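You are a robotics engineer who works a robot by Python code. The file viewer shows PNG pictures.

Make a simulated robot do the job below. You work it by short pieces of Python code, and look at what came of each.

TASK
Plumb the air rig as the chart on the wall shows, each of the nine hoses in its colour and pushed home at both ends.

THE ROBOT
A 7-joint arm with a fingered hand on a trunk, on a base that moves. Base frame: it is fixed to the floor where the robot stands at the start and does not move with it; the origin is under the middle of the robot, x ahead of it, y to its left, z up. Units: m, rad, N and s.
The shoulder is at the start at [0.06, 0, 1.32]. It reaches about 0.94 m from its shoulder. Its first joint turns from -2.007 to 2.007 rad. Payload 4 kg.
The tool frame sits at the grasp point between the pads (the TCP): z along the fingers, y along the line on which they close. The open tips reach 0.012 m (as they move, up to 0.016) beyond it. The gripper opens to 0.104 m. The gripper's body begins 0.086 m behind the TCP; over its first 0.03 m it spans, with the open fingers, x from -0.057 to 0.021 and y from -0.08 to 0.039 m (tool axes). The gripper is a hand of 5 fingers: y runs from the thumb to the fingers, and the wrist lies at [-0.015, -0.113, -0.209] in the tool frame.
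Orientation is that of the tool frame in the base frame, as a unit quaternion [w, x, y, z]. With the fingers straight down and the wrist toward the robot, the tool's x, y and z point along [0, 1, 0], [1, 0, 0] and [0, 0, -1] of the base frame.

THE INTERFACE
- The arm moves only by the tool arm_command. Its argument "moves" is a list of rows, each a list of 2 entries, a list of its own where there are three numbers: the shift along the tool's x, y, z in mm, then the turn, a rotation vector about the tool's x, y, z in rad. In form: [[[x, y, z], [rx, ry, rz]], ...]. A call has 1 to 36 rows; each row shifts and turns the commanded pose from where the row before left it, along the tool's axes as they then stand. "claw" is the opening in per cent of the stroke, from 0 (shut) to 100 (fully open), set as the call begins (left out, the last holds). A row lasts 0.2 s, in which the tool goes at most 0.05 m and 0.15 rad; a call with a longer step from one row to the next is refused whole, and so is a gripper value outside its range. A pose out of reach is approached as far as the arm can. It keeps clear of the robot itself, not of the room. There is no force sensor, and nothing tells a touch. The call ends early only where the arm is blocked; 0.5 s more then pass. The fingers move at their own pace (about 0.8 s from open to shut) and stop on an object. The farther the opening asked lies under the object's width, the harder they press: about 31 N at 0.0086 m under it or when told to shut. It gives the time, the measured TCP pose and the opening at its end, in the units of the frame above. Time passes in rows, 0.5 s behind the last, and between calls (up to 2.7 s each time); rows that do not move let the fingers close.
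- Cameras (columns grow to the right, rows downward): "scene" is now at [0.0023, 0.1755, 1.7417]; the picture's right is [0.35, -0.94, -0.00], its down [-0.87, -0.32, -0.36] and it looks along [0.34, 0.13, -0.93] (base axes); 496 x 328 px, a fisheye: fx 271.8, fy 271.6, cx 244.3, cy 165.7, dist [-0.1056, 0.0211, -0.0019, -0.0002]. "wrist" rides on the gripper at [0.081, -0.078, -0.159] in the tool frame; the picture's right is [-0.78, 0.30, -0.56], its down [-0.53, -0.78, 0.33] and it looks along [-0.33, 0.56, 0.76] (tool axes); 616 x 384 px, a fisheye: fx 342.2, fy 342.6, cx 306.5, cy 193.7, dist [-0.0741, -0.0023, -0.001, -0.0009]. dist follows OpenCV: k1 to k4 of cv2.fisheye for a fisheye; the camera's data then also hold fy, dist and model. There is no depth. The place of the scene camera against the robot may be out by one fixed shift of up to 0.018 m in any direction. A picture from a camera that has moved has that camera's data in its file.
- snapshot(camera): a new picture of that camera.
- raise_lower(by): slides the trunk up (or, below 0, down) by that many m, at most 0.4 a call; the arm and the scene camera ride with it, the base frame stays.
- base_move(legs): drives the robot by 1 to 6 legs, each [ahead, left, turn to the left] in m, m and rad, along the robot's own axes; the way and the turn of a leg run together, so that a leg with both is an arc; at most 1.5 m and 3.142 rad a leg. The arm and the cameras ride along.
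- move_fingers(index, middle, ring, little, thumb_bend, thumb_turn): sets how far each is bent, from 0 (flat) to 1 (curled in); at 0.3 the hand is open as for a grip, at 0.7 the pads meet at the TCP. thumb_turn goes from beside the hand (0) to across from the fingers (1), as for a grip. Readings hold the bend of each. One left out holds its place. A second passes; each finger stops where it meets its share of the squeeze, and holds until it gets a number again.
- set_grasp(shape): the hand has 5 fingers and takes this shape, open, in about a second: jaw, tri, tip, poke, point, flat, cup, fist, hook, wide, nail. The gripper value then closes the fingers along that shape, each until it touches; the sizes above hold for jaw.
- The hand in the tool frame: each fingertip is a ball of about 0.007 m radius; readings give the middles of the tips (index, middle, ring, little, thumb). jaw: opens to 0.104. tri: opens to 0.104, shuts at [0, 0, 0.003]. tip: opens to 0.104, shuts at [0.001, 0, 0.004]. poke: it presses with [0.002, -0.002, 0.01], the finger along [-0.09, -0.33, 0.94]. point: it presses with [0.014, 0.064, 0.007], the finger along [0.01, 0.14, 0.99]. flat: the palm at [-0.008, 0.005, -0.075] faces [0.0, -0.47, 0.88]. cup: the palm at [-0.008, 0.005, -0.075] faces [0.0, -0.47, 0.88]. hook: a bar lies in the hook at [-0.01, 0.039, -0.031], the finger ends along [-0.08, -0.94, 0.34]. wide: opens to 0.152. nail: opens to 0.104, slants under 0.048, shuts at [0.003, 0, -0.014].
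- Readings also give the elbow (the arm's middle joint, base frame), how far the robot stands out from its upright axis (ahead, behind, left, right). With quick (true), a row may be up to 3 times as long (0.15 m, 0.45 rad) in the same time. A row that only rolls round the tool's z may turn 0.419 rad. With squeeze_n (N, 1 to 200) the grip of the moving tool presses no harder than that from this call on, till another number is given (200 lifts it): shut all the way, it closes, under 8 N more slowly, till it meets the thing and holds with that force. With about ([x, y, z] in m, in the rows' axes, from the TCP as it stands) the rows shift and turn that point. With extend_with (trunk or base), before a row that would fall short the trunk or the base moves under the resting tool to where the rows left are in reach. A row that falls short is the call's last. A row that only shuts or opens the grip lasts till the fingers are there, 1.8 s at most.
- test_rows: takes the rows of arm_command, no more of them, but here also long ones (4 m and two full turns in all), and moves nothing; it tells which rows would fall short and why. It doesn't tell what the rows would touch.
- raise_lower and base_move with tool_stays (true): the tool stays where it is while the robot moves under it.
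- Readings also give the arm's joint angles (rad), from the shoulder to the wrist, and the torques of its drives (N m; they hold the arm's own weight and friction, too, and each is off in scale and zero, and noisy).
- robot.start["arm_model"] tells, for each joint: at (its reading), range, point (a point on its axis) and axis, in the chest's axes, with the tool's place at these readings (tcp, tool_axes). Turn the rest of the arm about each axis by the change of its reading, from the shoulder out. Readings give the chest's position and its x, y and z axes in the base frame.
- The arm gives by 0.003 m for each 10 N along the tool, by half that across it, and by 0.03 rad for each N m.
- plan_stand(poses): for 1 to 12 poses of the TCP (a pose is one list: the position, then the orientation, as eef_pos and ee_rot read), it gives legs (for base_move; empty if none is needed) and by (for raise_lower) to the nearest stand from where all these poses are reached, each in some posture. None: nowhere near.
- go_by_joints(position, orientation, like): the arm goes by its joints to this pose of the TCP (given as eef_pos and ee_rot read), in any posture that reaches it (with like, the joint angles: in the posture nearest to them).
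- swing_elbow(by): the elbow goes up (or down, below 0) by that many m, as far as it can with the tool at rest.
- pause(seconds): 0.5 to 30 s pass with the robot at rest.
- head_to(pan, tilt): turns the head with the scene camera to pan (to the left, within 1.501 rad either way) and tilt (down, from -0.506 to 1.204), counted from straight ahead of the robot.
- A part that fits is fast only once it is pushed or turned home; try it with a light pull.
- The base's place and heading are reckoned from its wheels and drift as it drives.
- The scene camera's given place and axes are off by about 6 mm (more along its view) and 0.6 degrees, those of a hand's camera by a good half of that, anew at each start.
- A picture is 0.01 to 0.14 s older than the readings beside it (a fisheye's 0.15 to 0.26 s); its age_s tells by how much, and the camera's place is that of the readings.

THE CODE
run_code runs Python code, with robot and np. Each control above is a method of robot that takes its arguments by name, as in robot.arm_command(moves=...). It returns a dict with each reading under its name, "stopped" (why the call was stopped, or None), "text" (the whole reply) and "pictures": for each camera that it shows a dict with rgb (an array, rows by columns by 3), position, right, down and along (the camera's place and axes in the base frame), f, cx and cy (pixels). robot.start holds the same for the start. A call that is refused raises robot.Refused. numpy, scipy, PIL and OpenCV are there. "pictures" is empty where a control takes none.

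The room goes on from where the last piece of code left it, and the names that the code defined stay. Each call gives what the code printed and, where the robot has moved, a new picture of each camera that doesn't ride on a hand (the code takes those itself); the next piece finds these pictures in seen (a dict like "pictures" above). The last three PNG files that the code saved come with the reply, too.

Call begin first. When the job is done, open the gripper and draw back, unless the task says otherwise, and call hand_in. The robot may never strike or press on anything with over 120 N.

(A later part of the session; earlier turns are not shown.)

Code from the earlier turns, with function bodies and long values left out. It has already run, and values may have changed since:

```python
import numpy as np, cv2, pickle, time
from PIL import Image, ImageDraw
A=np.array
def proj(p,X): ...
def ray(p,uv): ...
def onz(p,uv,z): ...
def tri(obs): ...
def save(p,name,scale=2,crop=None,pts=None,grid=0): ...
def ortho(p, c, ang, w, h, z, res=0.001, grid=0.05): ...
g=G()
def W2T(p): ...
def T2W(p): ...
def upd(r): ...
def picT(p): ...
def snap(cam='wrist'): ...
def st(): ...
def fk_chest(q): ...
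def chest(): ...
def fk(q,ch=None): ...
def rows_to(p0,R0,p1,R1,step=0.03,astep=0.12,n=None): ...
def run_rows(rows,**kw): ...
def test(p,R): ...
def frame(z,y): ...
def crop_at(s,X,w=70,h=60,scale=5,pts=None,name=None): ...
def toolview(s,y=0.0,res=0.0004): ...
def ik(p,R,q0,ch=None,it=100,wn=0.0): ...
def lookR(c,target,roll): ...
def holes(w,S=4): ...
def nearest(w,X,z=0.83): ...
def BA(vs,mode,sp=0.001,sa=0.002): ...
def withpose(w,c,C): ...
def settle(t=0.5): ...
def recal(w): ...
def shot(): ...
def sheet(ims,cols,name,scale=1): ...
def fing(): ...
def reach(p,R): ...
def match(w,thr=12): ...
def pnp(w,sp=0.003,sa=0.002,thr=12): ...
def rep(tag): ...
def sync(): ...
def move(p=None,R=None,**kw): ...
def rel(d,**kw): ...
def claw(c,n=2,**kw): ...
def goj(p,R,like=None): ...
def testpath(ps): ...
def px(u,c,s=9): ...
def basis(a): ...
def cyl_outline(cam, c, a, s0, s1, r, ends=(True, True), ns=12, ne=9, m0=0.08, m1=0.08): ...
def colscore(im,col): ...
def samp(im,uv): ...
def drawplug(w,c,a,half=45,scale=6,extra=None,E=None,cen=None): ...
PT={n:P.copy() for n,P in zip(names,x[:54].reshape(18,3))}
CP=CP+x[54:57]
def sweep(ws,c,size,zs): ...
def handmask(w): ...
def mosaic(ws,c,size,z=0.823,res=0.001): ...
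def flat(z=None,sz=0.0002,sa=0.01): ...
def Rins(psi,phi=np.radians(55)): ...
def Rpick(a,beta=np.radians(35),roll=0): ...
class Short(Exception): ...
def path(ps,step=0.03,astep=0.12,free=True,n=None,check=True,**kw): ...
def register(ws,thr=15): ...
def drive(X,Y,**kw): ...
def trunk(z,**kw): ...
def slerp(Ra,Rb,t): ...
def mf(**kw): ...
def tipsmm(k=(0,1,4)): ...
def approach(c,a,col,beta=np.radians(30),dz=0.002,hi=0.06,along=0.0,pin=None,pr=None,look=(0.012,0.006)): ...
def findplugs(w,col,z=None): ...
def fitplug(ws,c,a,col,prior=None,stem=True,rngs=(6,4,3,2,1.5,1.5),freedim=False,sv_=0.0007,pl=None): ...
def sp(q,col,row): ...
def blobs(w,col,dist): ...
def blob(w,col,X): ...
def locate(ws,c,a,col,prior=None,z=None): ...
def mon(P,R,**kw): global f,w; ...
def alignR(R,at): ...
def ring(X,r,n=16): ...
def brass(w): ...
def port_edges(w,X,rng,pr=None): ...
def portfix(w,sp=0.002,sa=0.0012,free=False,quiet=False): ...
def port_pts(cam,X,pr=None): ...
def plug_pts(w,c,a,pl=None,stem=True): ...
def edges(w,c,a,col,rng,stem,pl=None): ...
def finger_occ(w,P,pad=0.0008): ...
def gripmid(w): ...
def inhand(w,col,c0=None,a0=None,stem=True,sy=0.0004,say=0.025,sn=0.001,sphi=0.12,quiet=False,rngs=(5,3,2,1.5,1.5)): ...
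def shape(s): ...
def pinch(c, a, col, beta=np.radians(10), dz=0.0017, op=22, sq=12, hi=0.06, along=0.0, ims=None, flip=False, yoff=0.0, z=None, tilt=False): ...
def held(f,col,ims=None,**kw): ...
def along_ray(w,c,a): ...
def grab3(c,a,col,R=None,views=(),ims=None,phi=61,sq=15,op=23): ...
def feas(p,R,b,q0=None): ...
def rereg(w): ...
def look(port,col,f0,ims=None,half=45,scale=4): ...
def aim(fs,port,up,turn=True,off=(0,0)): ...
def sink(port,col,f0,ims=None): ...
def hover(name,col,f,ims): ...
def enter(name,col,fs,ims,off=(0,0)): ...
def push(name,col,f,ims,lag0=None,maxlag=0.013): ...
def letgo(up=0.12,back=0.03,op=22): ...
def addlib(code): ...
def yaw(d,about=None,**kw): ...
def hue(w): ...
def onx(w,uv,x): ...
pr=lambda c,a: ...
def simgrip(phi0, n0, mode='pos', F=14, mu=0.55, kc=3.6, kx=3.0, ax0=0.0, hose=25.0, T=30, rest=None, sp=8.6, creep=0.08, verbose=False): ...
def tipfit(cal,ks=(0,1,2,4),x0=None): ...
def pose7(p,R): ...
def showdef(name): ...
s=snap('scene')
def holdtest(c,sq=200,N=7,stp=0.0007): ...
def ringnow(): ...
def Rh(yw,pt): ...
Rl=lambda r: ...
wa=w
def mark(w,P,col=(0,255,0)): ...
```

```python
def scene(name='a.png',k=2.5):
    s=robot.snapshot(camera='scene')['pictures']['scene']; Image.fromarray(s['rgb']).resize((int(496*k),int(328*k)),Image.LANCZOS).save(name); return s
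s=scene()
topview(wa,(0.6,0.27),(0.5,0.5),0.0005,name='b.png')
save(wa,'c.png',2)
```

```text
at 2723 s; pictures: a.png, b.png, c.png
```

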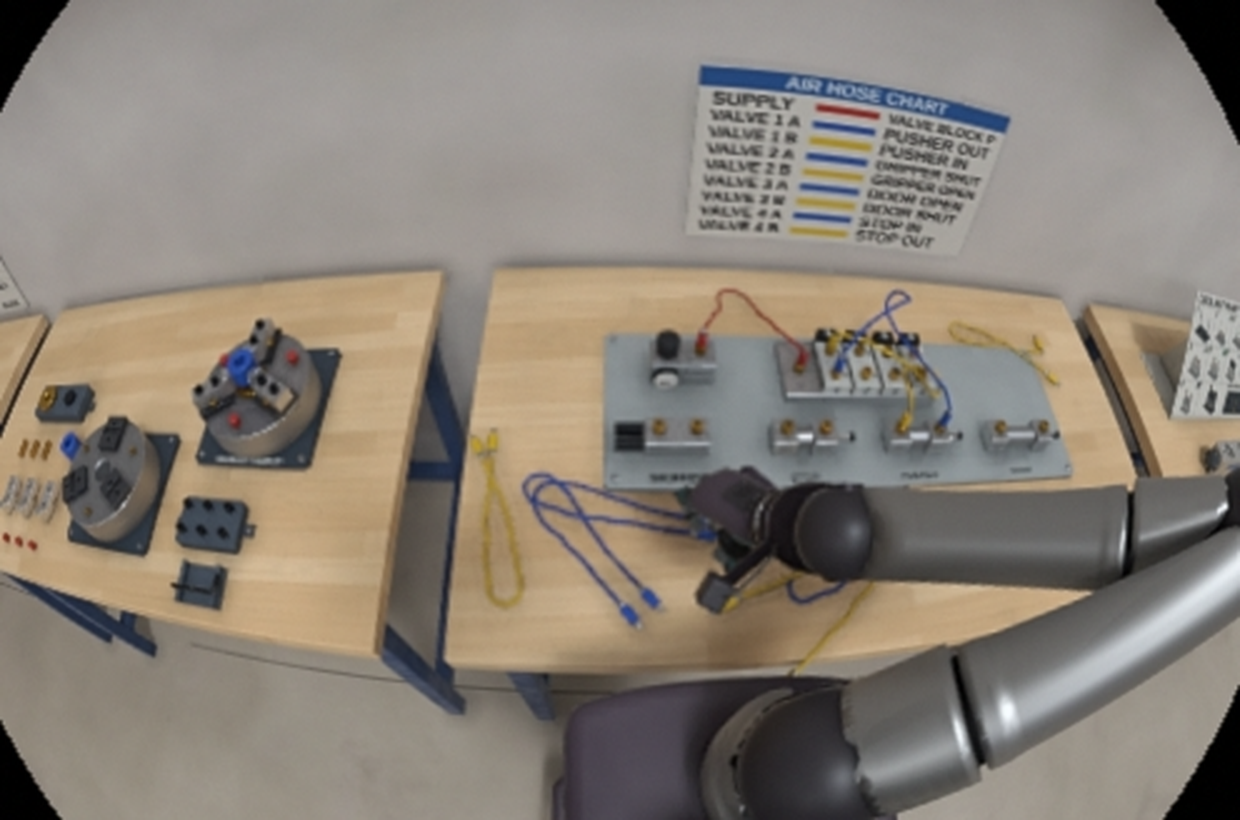

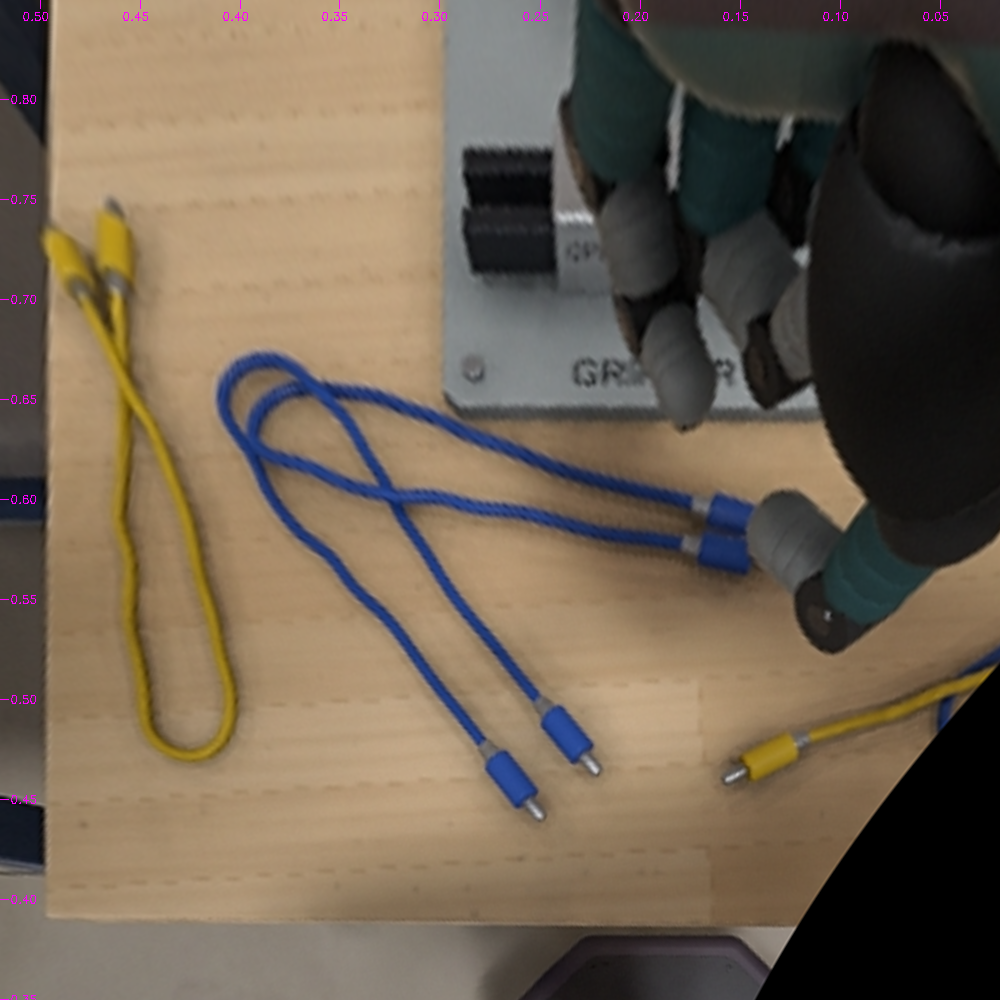

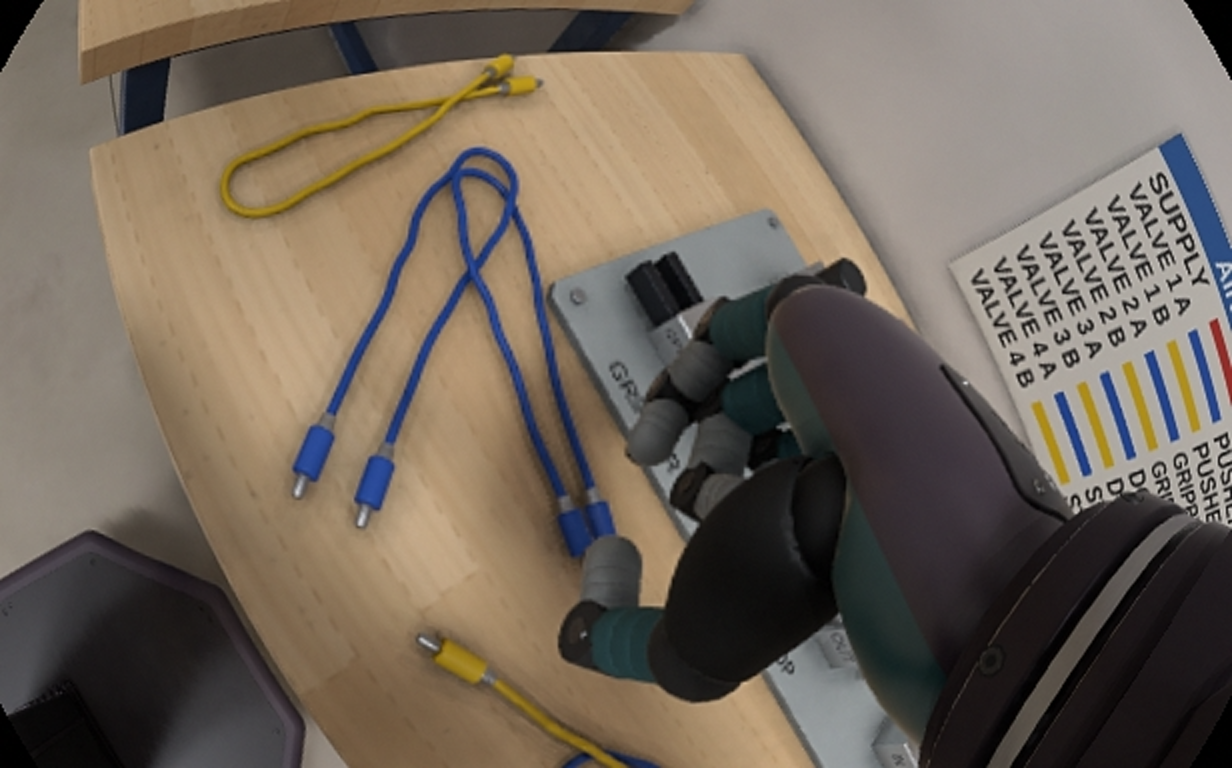

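```python
w=spy([0.63,0.36,0.825],psi=-0.6,h=0.20,px=(200,150))
topview(w,(0.63,0.36),(0.14,0.14),0.00016,name='b.png'); save(w,'c.png',2); wb=w
```

```text
at 2727 s; pictures: scene, b.png, c.png
```

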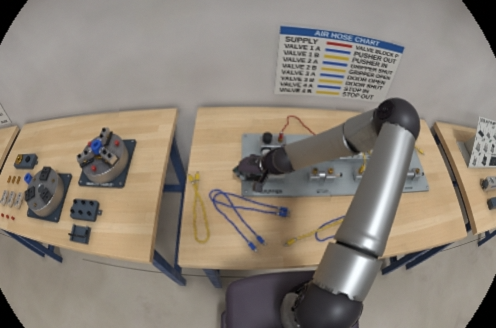

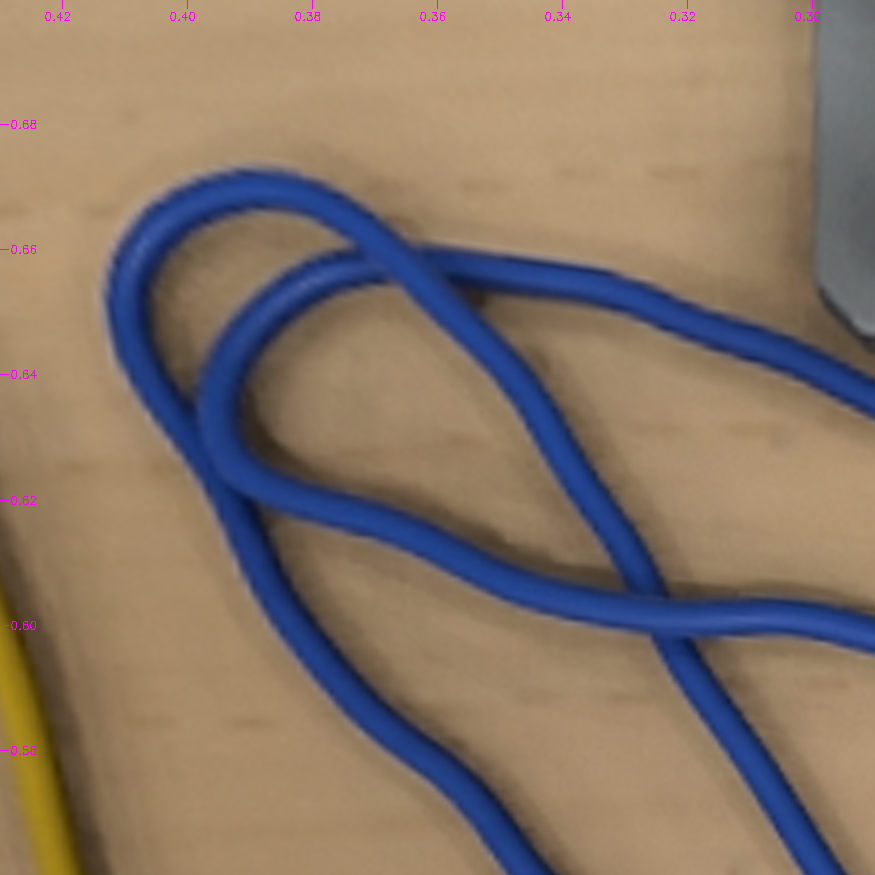

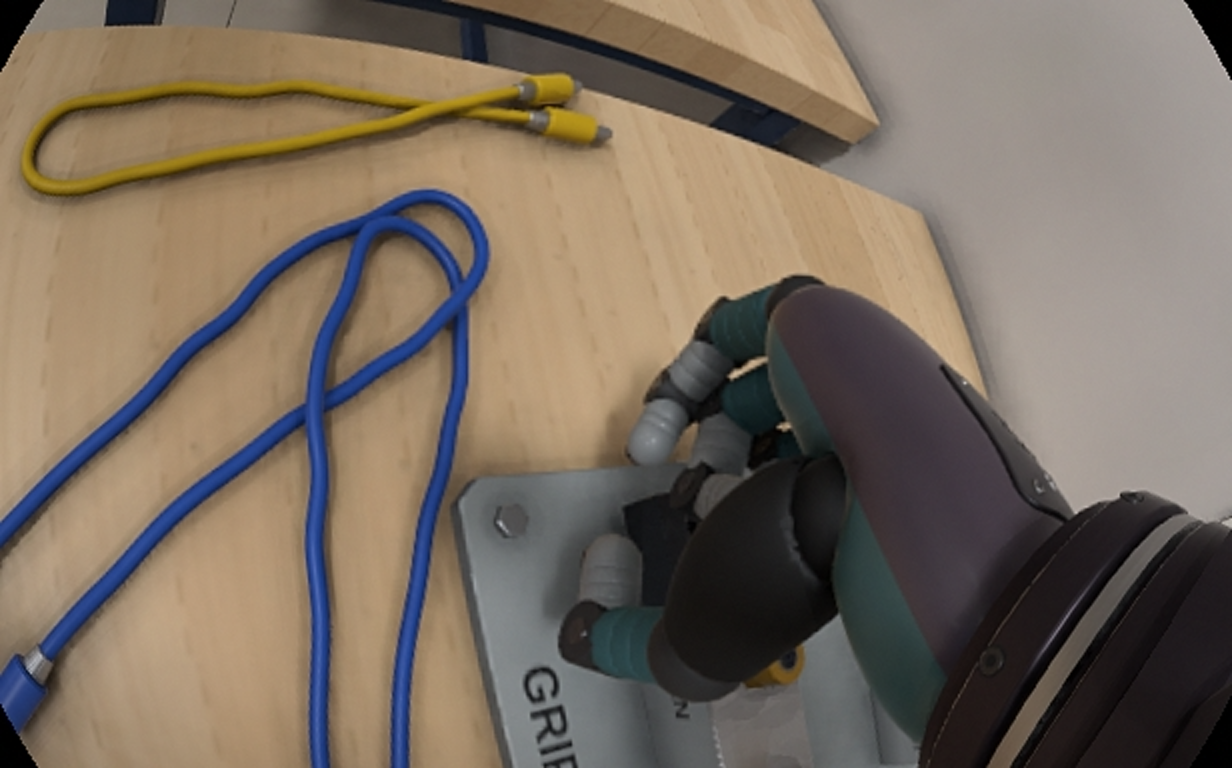

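```python
print(g.p,tipsmm())
rel([0,0,0.08])
showdef('grab3'); showdef('views2'); showdef('fit2'); showdef('findplug'); showdef('over')
w=look_top((0.49,0.27),size=(0.16,0.16),psi=0.3,h=0.22,res=0.0002,px=(200,170)); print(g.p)
```

```text
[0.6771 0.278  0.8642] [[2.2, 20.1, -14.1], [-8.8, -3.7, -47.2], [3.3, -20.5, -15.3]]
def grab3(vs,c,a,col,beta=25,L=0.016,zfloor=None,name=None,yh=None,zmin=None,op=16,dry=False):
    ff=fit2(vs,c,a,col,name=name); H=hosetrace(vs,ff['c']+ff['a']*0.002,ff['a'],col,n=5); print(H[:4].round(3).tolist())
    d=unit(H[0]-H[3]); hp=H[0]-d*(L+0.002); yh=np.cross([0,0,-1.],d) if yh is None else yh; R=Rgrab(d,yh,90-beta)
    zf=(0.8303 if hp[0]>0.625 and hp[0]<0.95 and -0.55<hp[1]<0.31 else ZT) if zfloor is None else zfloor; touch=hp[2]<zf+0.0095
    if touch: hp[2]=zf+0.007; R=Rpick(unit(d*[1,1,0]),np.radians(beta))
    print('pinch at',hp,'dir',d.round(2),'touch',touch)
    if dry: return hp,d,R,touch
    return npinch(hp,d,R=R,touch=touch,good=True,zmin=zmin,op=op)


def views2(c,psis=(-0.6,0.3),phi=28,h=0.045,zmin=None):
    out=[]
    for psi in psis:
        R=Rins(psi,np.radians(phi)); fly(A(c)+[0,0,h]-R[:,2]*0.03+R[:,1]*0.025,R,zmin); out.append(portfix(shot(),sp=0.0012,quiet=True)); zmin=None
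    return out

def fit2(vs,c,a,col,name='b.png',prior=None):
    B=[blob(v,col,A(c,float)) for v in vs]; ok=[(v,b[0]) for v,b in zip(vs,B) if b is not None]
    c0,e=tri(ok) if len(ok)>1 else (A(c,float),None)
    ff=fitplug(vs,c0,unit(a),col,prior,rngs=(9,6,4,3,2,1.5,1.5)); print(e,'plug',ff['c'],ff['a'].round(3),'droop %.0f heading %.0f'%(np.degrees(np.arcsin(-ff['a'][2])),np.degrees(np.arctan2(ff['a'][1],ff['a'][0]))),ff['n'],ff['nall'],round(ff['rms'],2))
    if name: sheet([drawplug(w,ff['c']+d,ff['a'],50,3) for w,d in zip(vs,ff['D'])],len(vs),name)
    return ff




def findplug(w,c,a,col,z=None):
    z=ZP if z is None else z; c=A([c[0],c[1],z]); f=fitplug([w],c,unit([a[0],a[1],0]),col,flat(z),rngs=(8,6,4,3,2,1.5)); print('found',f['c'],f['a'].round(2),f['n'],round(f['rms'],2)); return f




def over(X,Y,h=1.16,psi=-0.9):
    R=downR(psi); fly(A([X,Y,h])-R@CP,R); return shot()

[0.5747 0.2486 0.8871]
at 2731 s; pictures: scene, b.png
```

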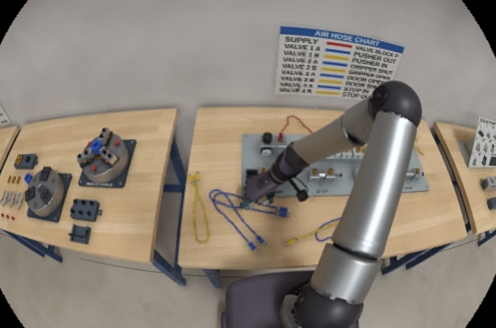

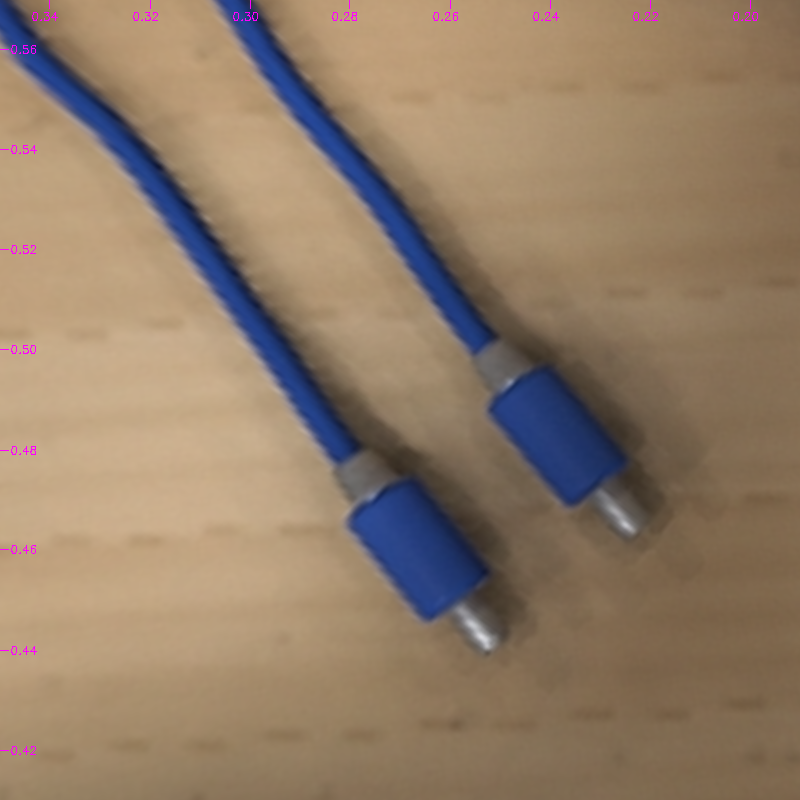

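```python
addlib('''
def flatgrab(w,c,a,col,L=0.012,z=None,name='b.png'):
    z=ZP if z is None else z; f=findplug(w,c,a,col,z); J=f['c']-f['a']*0.021
    cs=cv2.GaussianBlur(csmap(w,col),(0,0),1.2); a0=np.arctan2(f['a'][1],f['a'][0]); best=[]
    for t in np.radians(np.arange(-110,111,2)):
        d=A([np.cos(a0+t),np.sin(a0+t),0]); P=A([J-d*s-[0,0,0.001+s*0.06] for s in np.arange(0.005,0.03,0.003)]); best.append((samp(cs,proj(w,P)[None]).mean()-0.02*abs(t),t,d))
    s,t,d=max(best,key=lambda b:b[0]); hp=J-d*L; print('kink %.0f'%np.degrees(t),'d',d.round(2),'psi %.2f'%np.arctan2(-d[1],-d[0]),'hp',hp.round(4))
    if name: topview(w,hp[:2],(0.12,0.12),0.0002,z=z-0.002,name=name,marks=[hp,J-d*0.03])
    return hp,d
''')
hp,d=flatgrab(wa,(0.461,0.2665),(-0.8,-0.58),'b')
R=npinch(hp,d,beta=25,good=True)
ims=[]
f=raise_hang('b',ims,dz=0.09,phi=30,dxy=(0.08,0.0))
save(f['w'],'c.png',1.5); sheet(ims,5,'a.png')
```

```text
found [0.4608 0.265  0.8273] [-0.79 -0.62 -0.01] 45 0.31
kink 0 d [-0.79 -0.62  0.  ] psi 0.66 hp [0.4868 0.2853 0.8274]
posture [ 0.1   1.04  0.45  1.75  0.06  1.04 -1.87]
touch after 8 mm, F -2.9, z 0.8147
npinch gap 15.7 [[4.5, 3.6, -14.0], [-8.6, -4.2, -50.7], [3.0, -12.1, -16.0]]
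2750 top [ 18.2 -12.  -17.5] dep 174.9 a [-0.06 -0.05] fit 22 0.33 tip [0.5616 0.2645 0.8858]
link [12.9 -6.4  0.4] len 14.4 angle 2
psi 0.66 [[4.5, 3.6, -14.0], [3.0, -11.7, -15.1]]
at 2750 s; pictures: scene, b.png, c.png, a.png
```

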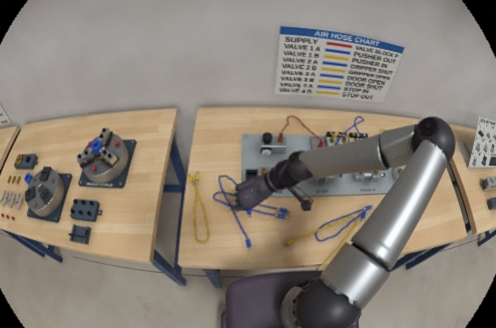

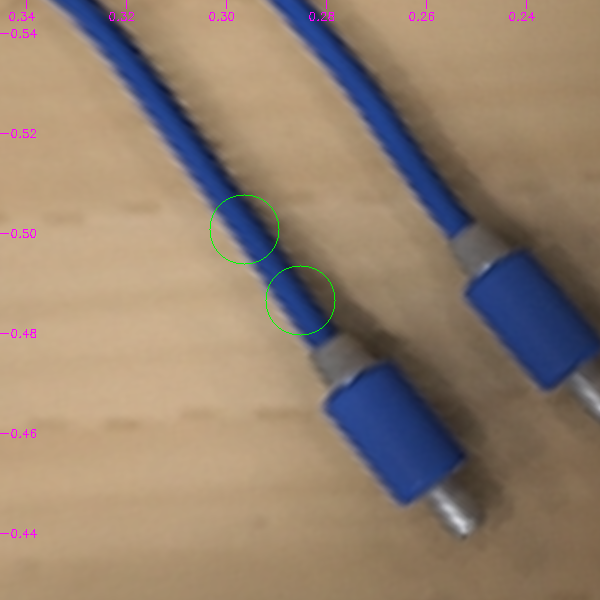

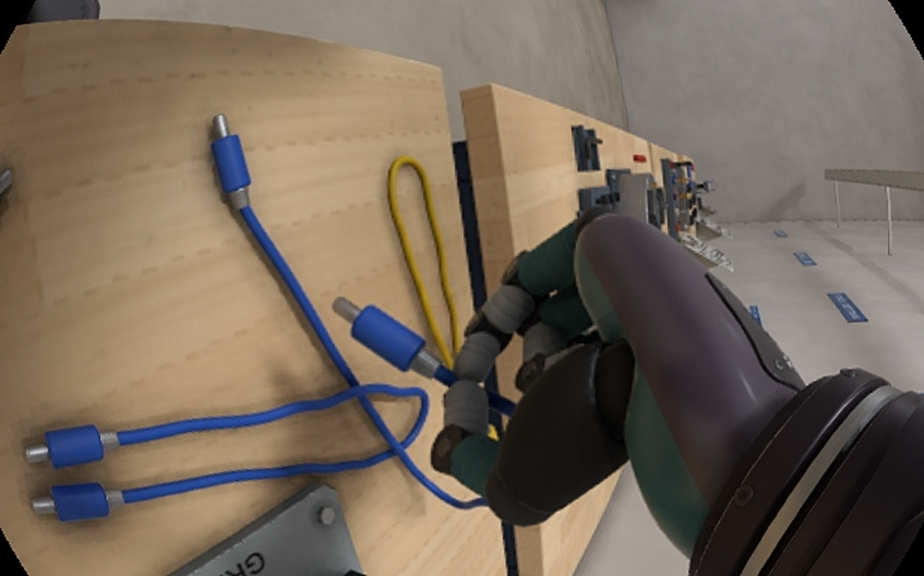

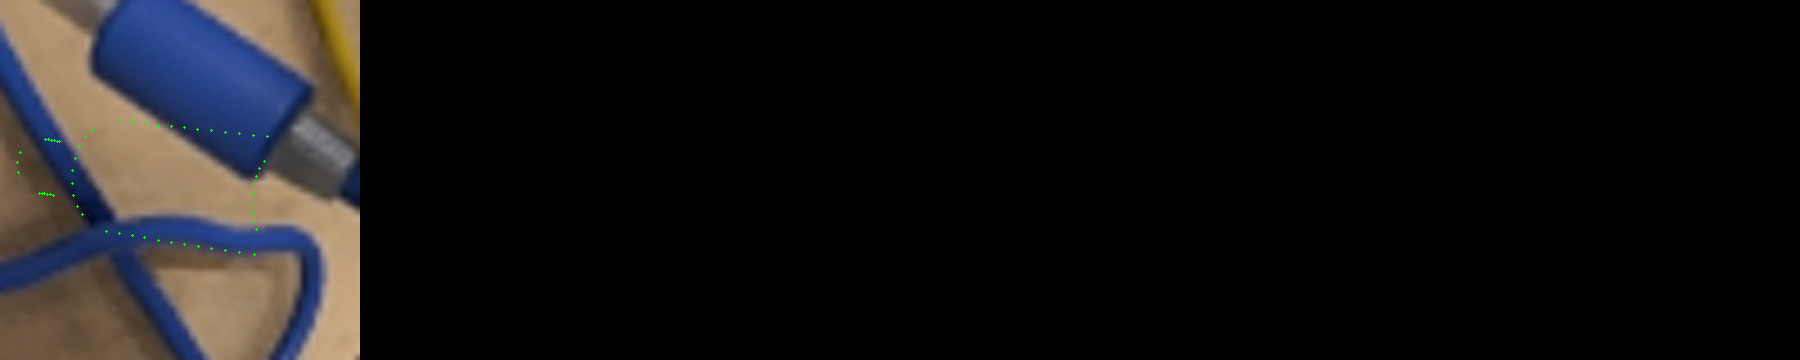

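```python
showdef('fitplug'); showdef('enter3')
w=shot(); pin=w['tp']+w['tR']@PNAIL; a=w['tR']@A([np.cos(np.radians(25)),0,np.sin(np.radians(25))]); c=pin+a*0.033
ff=fitplug([w],c,a,'b',None,rngs=(12,9,6,4,3,2,1.5)); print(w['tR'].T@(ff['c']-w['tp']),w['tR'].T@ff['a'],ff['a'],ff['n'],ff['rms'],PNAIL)
sheet([drawplug(w,ff['c'],ff['a'],70,5)],1,'a.png')
```

```text
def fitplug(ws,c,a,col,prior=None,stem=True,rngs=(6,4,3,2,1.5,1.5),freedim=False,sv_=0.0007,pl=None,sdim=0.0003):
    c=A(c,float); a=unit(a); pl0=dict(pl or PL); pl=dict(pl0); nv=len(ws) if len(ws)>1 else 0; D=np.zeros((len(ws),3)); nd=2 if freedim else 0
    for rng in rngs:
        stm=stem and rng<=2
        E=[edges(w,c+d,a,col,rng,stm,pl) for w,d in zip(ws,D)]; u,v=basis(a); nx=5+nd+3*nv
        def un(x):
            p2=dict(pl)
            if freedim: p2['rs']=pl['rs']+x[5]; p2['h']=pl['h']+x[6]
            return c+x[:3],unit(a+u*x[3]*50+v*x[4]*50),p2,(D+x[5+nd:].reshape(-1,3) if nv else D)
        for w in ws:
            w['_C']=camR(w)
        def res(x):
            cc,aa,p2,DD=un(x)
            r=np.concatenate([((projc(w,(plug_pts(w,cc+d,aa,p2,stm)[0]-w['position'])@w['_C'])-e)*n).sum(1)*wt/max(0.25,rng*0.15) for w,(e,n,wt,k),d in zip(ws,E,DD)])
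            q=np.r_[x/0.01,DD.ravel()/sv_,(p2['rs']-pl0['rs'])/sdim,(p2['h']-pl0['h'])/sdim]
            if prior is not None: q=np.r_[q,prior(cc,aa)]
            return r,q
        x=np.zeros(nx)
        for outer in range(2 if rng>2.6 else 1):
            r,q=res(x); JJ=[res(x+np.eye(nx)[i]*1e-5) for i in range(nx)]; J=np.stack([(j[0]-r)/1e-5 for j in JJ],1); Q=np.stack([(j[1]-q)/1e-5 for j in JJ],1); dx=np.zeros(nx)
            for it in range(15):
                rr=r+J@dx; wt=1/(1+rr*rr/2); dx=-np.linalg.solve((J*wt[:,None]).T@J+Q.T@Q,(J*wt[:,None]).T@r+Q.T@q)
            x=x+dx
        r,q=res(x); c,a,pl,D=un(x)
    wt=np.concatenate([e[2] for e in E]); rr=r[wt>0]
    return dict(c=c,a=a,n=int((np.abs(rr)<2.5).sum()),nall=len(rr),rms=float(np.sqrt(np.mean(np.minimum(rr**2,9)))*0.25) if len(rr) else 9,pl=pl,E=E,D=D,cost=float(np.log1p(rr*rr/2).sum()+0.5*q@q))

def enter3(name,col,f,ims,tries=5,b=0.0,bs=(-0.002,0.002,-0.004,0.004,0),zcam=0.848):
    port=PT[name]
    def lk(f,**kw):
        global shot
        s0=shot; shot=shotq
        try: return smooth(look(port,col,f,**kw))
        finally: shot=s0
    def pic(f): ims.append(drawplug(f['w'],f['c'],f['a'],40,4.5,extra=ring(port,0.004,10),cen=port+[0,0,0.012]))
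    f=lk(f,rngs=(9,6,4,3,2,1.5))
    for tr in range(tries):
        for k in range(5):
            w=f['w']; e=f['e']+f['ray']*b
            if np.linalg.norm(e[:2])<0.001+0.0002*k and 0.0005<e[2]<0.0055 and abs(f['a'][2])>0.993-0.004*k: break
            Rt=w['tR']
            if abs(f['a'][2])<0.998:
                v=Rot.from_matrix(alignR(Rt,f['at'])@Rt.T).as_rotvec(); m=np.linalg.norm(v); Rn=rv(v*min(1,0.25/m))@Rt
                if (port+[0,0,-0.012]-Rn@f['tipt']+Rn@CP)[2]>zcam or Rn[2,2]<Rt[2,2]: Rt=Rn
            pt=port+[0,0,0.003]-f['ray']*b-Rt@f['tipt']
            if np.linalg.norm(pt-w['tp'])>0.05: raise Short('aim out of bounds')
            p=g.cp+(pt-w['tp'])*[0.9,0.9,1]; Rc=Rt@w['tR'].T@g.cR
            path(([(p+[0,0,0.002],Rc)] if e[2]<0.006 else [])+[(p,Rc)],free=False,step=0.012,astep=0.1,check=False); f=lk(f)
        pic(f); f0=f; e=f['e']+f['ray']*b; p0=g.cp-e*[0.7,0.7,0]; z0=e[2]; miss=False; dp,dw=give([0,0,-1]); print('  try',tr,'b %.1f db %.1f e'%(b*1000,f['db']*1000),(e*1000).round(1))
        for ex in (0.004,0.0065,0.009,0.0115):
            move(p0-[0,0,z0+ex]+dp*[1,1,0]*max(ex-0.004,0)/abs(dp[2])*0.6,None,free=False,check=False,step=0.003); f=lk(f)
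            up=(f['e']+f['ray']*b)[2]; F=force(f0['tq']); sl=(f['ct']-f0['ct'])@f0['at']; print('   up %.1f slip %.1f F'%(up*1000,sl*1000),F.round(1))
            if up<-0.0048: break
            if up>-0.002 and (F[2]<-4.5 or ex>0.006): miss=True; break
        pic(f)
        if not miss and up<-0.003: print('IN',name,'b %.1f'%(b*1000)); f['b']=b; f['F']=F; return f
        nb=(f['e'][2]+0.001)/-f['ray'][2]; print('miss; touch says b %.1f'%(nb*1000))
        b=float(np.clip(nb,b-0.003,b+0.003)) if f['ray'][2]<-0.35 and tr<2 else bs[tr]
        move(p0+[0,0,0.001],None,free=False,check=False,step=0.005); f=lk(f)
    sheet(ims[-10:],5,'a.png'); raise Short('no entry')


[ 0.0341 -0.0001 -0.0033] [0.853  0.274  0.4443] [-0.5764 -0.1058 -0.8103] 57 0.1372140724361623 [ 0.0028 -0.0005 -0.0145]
at 2751 s; pictures: scene, a.png
```

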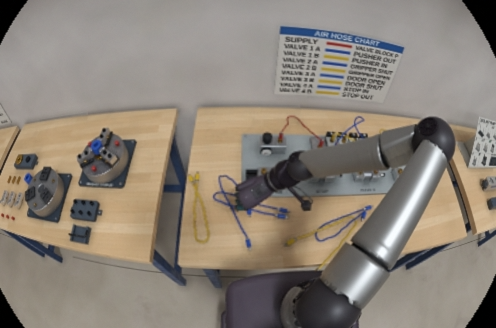

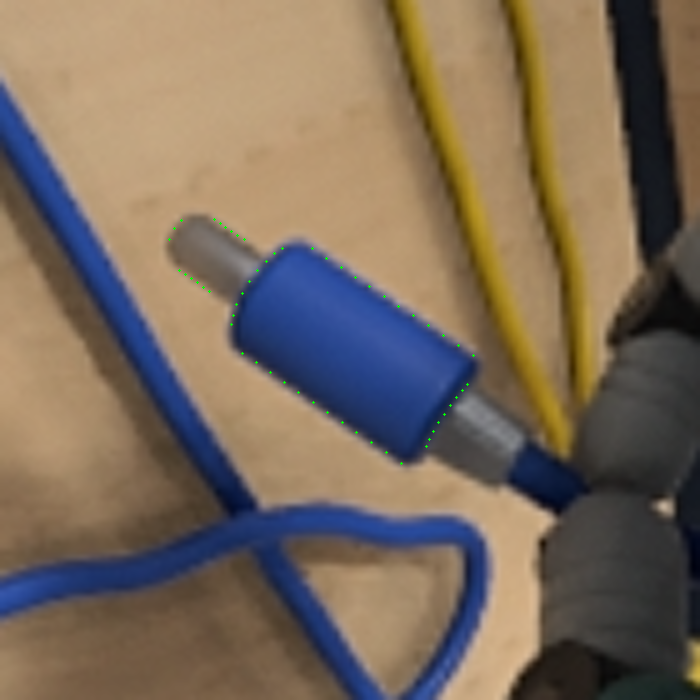

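```python
showdef('look'); showdef('smooth'); showdef('alignR'); showdef('infit') if 'infit' in globals() else None
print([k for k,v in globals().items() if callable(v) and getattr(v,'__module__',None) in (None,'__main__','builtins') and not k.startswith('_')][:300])
```

```text
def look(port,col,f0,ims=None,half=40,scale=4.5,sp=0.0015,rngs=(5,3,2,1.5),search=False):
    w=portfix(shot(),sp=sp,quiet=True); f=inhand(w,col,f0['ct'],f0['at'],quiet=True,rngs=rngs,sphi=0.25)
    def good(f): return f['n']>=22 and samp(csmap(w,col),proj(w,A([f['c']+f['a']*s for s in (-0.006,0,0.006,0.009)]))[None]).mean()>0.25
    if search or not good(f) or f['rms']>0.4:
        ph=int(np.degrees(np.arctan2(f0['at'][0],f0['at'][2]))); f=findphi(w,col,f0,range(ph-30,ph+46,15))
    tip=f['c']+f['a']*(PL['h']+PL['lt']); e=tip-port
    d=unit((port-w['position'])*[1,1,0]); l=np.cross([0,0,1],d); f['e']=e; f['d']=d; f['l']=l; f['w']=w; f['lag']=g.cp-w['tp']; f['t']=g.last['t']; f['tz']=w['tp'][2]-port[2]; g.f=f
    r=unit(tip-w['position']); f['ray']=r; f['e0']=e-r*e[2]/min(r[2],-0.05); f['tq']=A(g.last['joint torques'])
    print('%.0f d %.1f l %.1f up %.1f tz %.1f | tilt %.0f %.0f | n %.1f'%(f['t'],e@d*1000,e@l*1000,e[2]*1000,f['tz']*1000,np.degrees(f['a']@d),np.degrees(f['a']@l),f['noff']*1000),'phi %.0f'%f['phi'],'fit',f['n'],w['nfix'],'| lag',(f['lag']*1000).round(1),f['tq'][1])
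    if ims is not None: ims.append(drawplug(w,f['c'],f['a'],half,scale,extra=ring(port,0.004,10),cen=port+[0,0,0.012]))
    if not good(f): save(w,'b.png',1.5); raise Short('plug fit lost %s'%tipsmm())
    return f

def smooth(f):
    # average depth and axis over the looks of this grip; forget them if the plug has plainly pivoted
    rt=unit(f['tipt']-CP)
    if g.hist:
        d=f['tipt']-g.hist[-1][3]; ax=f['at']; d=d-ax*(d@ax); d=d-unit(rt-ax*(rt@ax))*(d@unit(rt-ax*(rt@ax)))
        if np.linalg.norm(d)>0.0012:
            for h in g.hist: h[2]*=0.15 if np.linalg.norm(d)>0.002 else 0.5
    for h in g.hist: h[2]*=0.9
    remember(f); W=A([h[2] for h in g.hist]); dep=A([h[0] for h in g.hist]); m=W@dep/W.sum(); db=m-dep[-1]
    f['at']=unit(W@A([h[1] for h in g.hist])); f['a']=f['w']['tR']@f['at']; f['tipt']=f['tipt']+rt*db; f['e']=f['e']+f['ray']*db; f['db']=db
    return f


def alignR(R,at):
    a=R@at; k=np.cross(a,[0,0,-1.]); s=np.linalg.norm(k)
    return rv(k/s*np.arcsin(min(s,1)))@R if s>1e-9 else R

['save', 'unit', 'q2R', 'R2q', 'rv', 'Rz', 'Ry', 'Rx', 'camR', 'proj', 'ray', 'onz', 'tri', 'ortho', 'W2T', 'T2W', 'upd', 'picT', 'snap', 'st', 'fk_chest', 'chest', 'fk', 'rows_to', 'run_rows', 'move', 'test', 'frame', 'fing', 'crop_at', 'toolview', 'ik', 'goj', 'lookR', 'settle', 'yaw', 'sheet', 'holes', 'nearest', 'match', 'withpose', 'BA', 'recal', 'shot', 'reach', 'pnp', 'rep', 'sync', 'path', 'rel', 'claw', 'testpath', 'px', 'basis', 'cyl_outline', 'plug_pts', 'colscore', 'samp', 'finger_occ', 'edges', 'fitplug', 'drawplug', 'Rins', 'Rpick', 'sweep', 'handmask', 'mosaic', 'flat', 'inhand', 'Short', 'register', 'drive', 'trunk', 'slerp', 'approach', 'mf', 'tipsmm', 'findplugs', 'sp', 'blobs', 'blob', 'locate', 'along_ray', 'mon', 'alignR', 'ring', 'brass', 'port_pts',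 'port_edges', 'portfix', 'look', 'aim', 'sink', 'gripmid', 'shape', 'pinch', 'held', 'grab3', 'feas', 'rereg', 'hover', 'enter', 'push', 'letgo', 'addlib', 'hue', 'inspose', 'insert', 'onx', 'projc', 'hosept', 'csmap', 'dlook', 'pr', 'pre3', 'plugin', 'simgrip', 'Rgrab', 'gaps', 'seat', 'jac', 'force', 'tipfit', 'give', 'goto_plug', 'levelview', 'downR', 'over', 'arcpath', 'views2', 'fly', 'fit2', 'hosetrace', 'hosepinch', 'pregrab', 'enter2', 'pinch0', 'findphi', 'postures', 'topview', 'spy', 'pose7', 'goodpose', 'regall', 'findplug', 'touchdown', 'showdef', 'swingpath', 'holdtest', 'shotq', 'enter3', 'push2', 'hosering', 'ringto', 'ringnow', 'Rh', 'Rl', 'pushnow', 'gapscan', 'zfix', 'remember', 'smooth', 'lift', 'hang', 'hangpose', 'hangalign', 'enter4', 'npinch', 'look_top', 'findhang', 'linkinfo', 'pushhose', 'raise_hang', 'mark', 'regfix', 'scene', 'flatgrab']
at 2751 s; pictures: none, as the robot has not moved
```

```python
addlib('''
def stiffit(col,ct,at,ims=None,port=None,sa=0.15,sd=0.004,rngs=(9,6,4,3,2,1.5),q=False):
    w=shotq() if q else shot()
    if port is not None: w=portfix(w,sp=0.0012,quiet=True)
    c=w['tp']+w['tR']@ct; a=w['tR']@at; r=unit(c-w['position'])
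    f=fitplug([w],c,a,col,lambda cc,aa:np.r_[(aa-a)/sa,((cc-c)@r)/sd],rngs=rngs)
    f['w']=w; f['ct']=w['tR'].T@(f['c']-w['tp']); f['at']=w['tR'].T@f['a']; f['top']=f['ct']-f['at']*0.021; f['tip']=f['c']+f['a']*0.0253; f['ray']=unit(f['tip']-w['position']); f['dep']=np.linalg.norm(f['top']-CP); f['tq']=A(g.last['joint torques']); g.f=f
    print('%.0f ct'%g.last['t'],(f['ct']*1000).round(1),'at',f['at'].round(2),'a',f['a'][:2].round(2),'fit',f['n'],'%.2f'%f['rms'],'tip',f['tip'].round(4) if port is None else ((f['tip']-port)*1000).round(1))
    if ims is not None: ims.append(drawplug(w,f['c'],f['a'],45,4) if port is None else drawplug(w,f['c'],f['a'],40,4.5,extra=ring(port,0.004,10),cen=port+[0,0,0.016]))
    if f['n']<18: save(w,'b.png',1.5); raise Short('plug fit lost %s'%tipsmm())
    return f
''')
ims=[]; f=stiffit('b',w['tR'].T@(ff['c']-w['tp']),w['tR'].T@ff['a'],ims)
Rv=alignR(Rins(0.4,np.radians(60)),f['at']); pin=A([0.66,0.22,0.99])
print(testpath([(pin-Rv@PNAIL,Rv)]))
ringto([(pin,Rv)],astep=0.1); settle(1)
f=stiffit('b',f['ct'],f['at'],ims); sheet(ims,5,'a.png'); save(f['w'],'c.png',1.5)
```

```text
2751 ct [34.2 -0.2 -3.4] at [0.85 0.28 0.45] a [-0.58 -0.1 ] fit 57 0.14 tip [0.5371 0.2692 0.8913]
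(True, 'every row is in reach')
2756 ct [34.8 -1.4 -3.2] at [0.91 0.19 0.37] a [-0.05 -0.12] fit 57 0.14 tip [0.657  0.2055 0.932 ]
at 2756 s; pictures: scene, a.png, c.png
```

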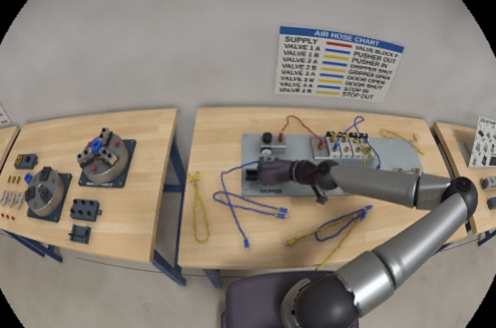

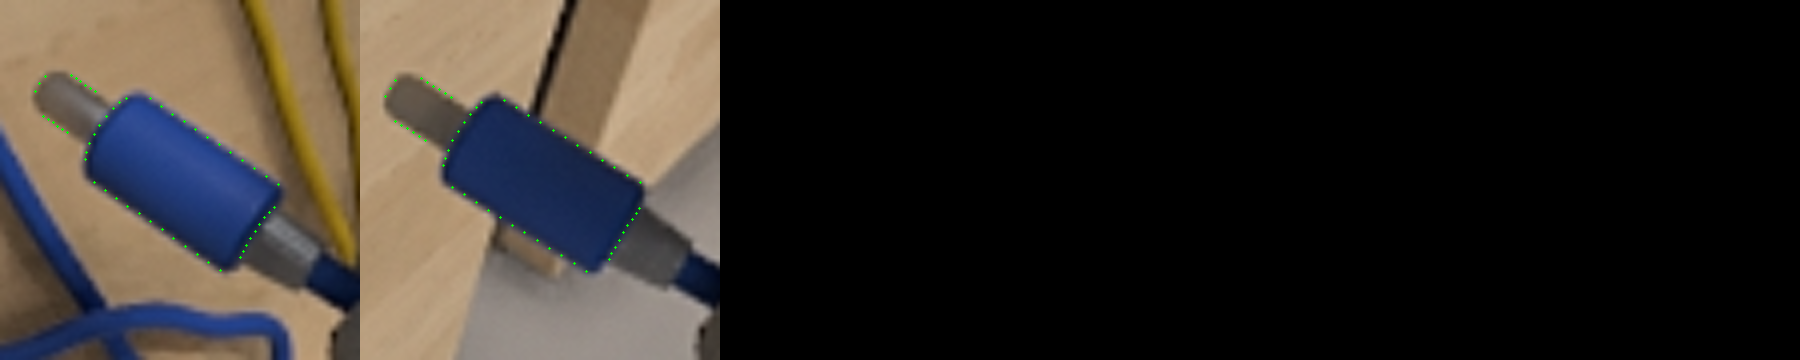

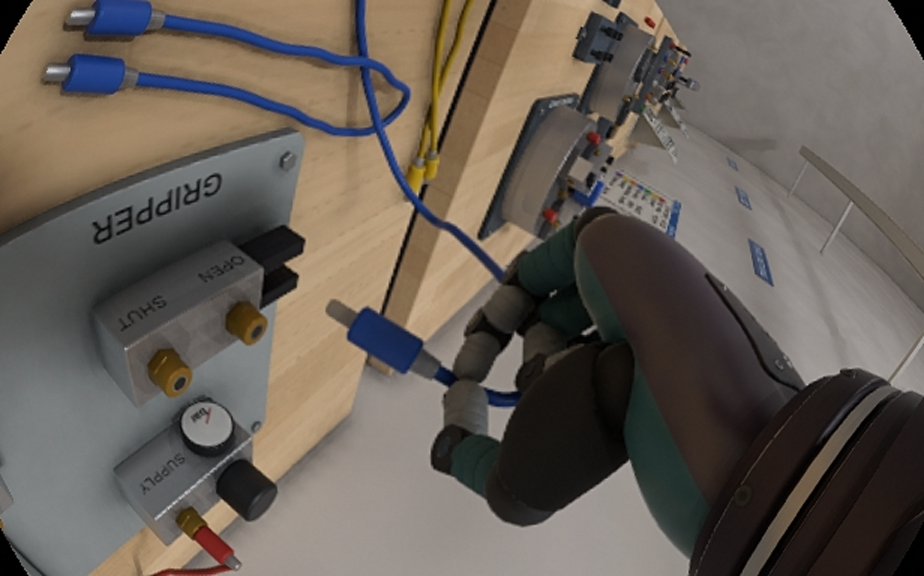

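```python
addlib('''
def align5(name,col,f,H,b,up=0.003,ims=None,rot=True):
    port=PT[name]
    for k in range(7):
        H.append((f['dep'],f['at'])); db=np.mean([h[0] for h in H[-5:]])-f['dep']+b; at=unit(np.mean([h[1] for h in H[-4:]],0)); w=f['w']; e=f['tip']+f['ray']*db-port; tilt=np.linalg.norm((w['tR']@at)[:2])
        if k and np.linalg.norm(e[:2])<0.0007+0.0001*k and abs(e[2]-up)<0.0015 and (tilt<0.07+0.01*k or not rot): break
        Rt=alignR(w['tR'],at) if tilt>0.05 and rot and k<4 else w['tR']; tipt=w['tR'].T@(e+port-w['tp']); pt=port+[0,0,up]-Rt@tipt
        if np.linalg.norm(pt-w['tp'])>0.06: raise Short('aim out of bounds')
        p=g.cp+(pt-w['tp'])*[0.9,0.9,1]; Rc=Rt@w['tR'].T@g.cR
        path(([(p+[0,0,0.002],Rc)] if e[2]<0.006 else [])+[(p,Rc)],free=False,step=0.006,astep=0.08,check=False); settle(0.5)
        f=stiffit(col,f['ct'],f['at'],port=port,rngs=(6,4,3,2,1.5))
    if ims is not None: ims.append(drawplug(f['w'],f['c'],f['a'],40,4.5,extra=ring(port,0.004,10),cen=port+[0,0,0.016]))
    f['e']=e; return f

def enter5(name,col,f,ims,b=0.0063,tries=4,rot=True):
    port=PT[name]; H=[]
    for tr in range(tries):
        f=align5(name,col,f,H,b,ims=ims,rot=rot); f0=f; g.tq0=f['tq']; p0=g.cp-f['e']*[0.6,0.6,0]; miss=False; print('  try',tr,'b %.1f'%(b*1000),(f['e']*1000).round(1))
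        for ex in (0.002,0.0045,0.007,0.0095,0.012):
            move(p0-[0,0,f0['e'][2]+ex],None,free=False,check=False,step=0.002); f=hang(col,f['top'],None,fix=True,port=port,sa=0.12,sd=0.0015,a0=f['a'],stem=False,quiet=True,rngs=(5,3,2,1.5))
            F=force(f0['tq']); t=f['tip']; r=f['ray']; s=((port-t)[:2]@r[:2])/(r[:2]@r[:2]); up=(t+r*s-port)[2]; print('   ex %.1f up(on axis) %.1f'%(ex*1000,up*1000),'tip',((t-port)*1000).round(1),'a',f['a'][:2].round(2),'F',F.round(1))
            if ex>0.006 and up<-0.005: break
            if ex>0.004 and up>-0.0025 and (F[2]<-2.5 or ex>0.006): miss=True; break
        ims.append(drawplug(f['w'],f['c'],f['a'],40,4.5,extra=ring(port,0.004,10),cen=port+[0,0,0.016]))
        if not miss and up<-0.0035: print('IN',name); f['b']=b; return f
        off=(up+0.0008)/-r[2]; print('miss; tip beyond the hole by %.1f'%(off*1000)); b+=float(np.clip(off,-0.003,0.003)) if abs(off)>0.001 else (0.0015 if off>0 else -0.0015)
        move(p0+[0,0,0.002],None,free=False,check=False,step=0.003); settle(1); f=stiffit(col,f0['ct'],f0['at'],port=port)
    sheet(ims[-10:],5,'a.png'); raise Short('no entry')

def stiffpose(name,f,psi,up,phi=60):
    R=alignR(Rins(psi,np.radians(phi)),f['at']); return PT[name]+[0,0,up]-R@(f['ct']+f['at']*0.0253),R
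''')
p1,R1=stiffpose('GS',f,0.4,0.022); print(p1,R1[:,2],(p1+R1@CP),testpath([(p1+[0,0,0.02],R1),(p1,R1),(p1-[0,0,0.04],R1)]))
path([(p1+[0,0,0.02],R1),(p1,R1)],step=0.015); settle(1)
ims=[]; f=stiffit('b',f['ct'],f['at'],ims,port=PT['GS'])
f=enter5('GS','b',f,ims); sheet(ims,5,'a.png'); save(f['w'],'c.png',1.5)
```

```text
[0.7311 0.1789 0.9604] [ 0.8827  0.2835 -0.3747] [0.5927 0.0326 0.9607] (True, 'every row is in reach')
2759 ct [34.9 -1.2 -3.9] at [0.9  0.21 0.38] a [-0.01  0.03] fit 57 0.12 tip [-3.   0.9 23.3]
2762 ct [34.8 -1.2 -4.2] at [0.89 0.23 0.4 ] a [0.01 0.05] fit 55 0.13 tip [-2.3 -2.9  5.8]
2763 ct [34.8 -1.1 -4. ] at [0.89 0.22 0.39] a [0.   0.05] fit 57 0.12 tip [-4.8 -3.3  4.8]
2765 ct [34.8 -1.1 -4.1] at [0.89 0.22 0.39] a [0.   0.05] fit 57 0.13 tip [-3.5 -4.4  5.1]
  try 0 b 6.3 [0.6 0.1 3.3]
   ex 2.0 up(on axis) -0.3 tip [-4.4 -5.   1.7] a [0.   0.03] F [ 0.1  0.2 -2.2]
   ex 4.5 up(on axis) -0.2 tip [-4.2 -4.9  1.7] a [0.04 0.05] F [ 2.4  0.4 -7.4]
miss; tip beyond the hole by 2.2
2770 ct [34.8 -1.1 -4. ] at [0.89 0.23 0.39] a [0.01 0.05] fit 56 0.12 tip [-4.5 -5.2  7.2]
2772 ct [34.8 -1.  -4. ] at [0.9  0.22 0.38] a [-0.01  0.04] fit 57 0.14 tip [-4.5 -5.8  5.4]
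  try 1 b 8.5 [ 0.8 -0.2  3. ]
   ex 2.0 up(on axis) -0.4 tip [-5.4 -5.6  1.9] a [0.01 0.06] F [-0.1 -0.1 -1. ]
   ex 4.5 up(on axis) -1.9 tip [-5.8 -6.   0.5] a [0.   0.08] F [ 0.6 -0.4 -6.4]
miss; tip beyond the hole by -4.1
2778 ct [34.5 -1.2 -2.9] at [0.87 0.22 0.45] a [0.06 0.06] fit 57 0.10 tip [-2.7 -5.2  6.9]
2780 ct [34.  -0.3 -2.1] at [0.85 0.26 0.47] a [0.05 0.06] fit 56 0.12 tip [-3.  -1.9  4.4]
2783 ct [33.9 -0.2 -1.7] at [0.85 0.25 0.46] a [0.05 0.05] fit 57 0.12 tip [-3.8 -3.6  4.6]
  try 2 b 5.5 [-0.6 -0.3  3. ]
   ex 2.0 up(on axis) -0.8 tip [-3.3 -4.8  1.2] a [0.04 0.02] F [-0.6 -0.3 -0.3]
   ex 4.5 up(on axis) -0.7 tip [-2.9 -4.4  1.1] a [0.05 0.03] F [-0.3 -0.1 -3.9]
miss; tip beyond the hole by 0.4
2789 ct [33.8  0.1 -1.1] at [0.86 0.25 0.45] a [0.04 0.04] fit 55 0.16 tip [-3.  -2.2  5.6]
2791 ct [33.5  0.4 -0.6] at [0.84 0.26 0.48] a [0.02 0.03] fit 55 0.18 tip [-3.  -3.4  6.1]
2793 ct [33.4  0.6 -0.3] at [0.85 0.26 0.47] a [0.01 0.02] fit 57 0.13 tip [-4.  -4.5  5.7]
  try 3 b 7.0 [-0.1 -0.4  3.4]
   ex 2.0 up(on axis) -0.9 tip [-4.3 -3.   1.2] a [0.01 0.05] F [-0.6  0.1 -1.3]
   ex 4.5 up(on axis) -0.9 tip [-4.4 -3.1  1.2] a [0.01 0.07] F [-0.9 -0.  -4.3]
miss; tip beyond the hole by -0.3
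2799 ct [33.2  0.9  0.7] at [0.85 0.25 0.46] a [0.01 0.01] fit 56 0.17 tip [-2.5 -2.2  5.9]
Traceback (most recent call last):
  File "code266", line 36, in <module>
    f=enter5('GS','b',f,ims); sheet(ims,5,'a.png'); save(f['w'],'c.png',1.5)
Short: no entry
at 2799 s; pictures: scene, a.png
```

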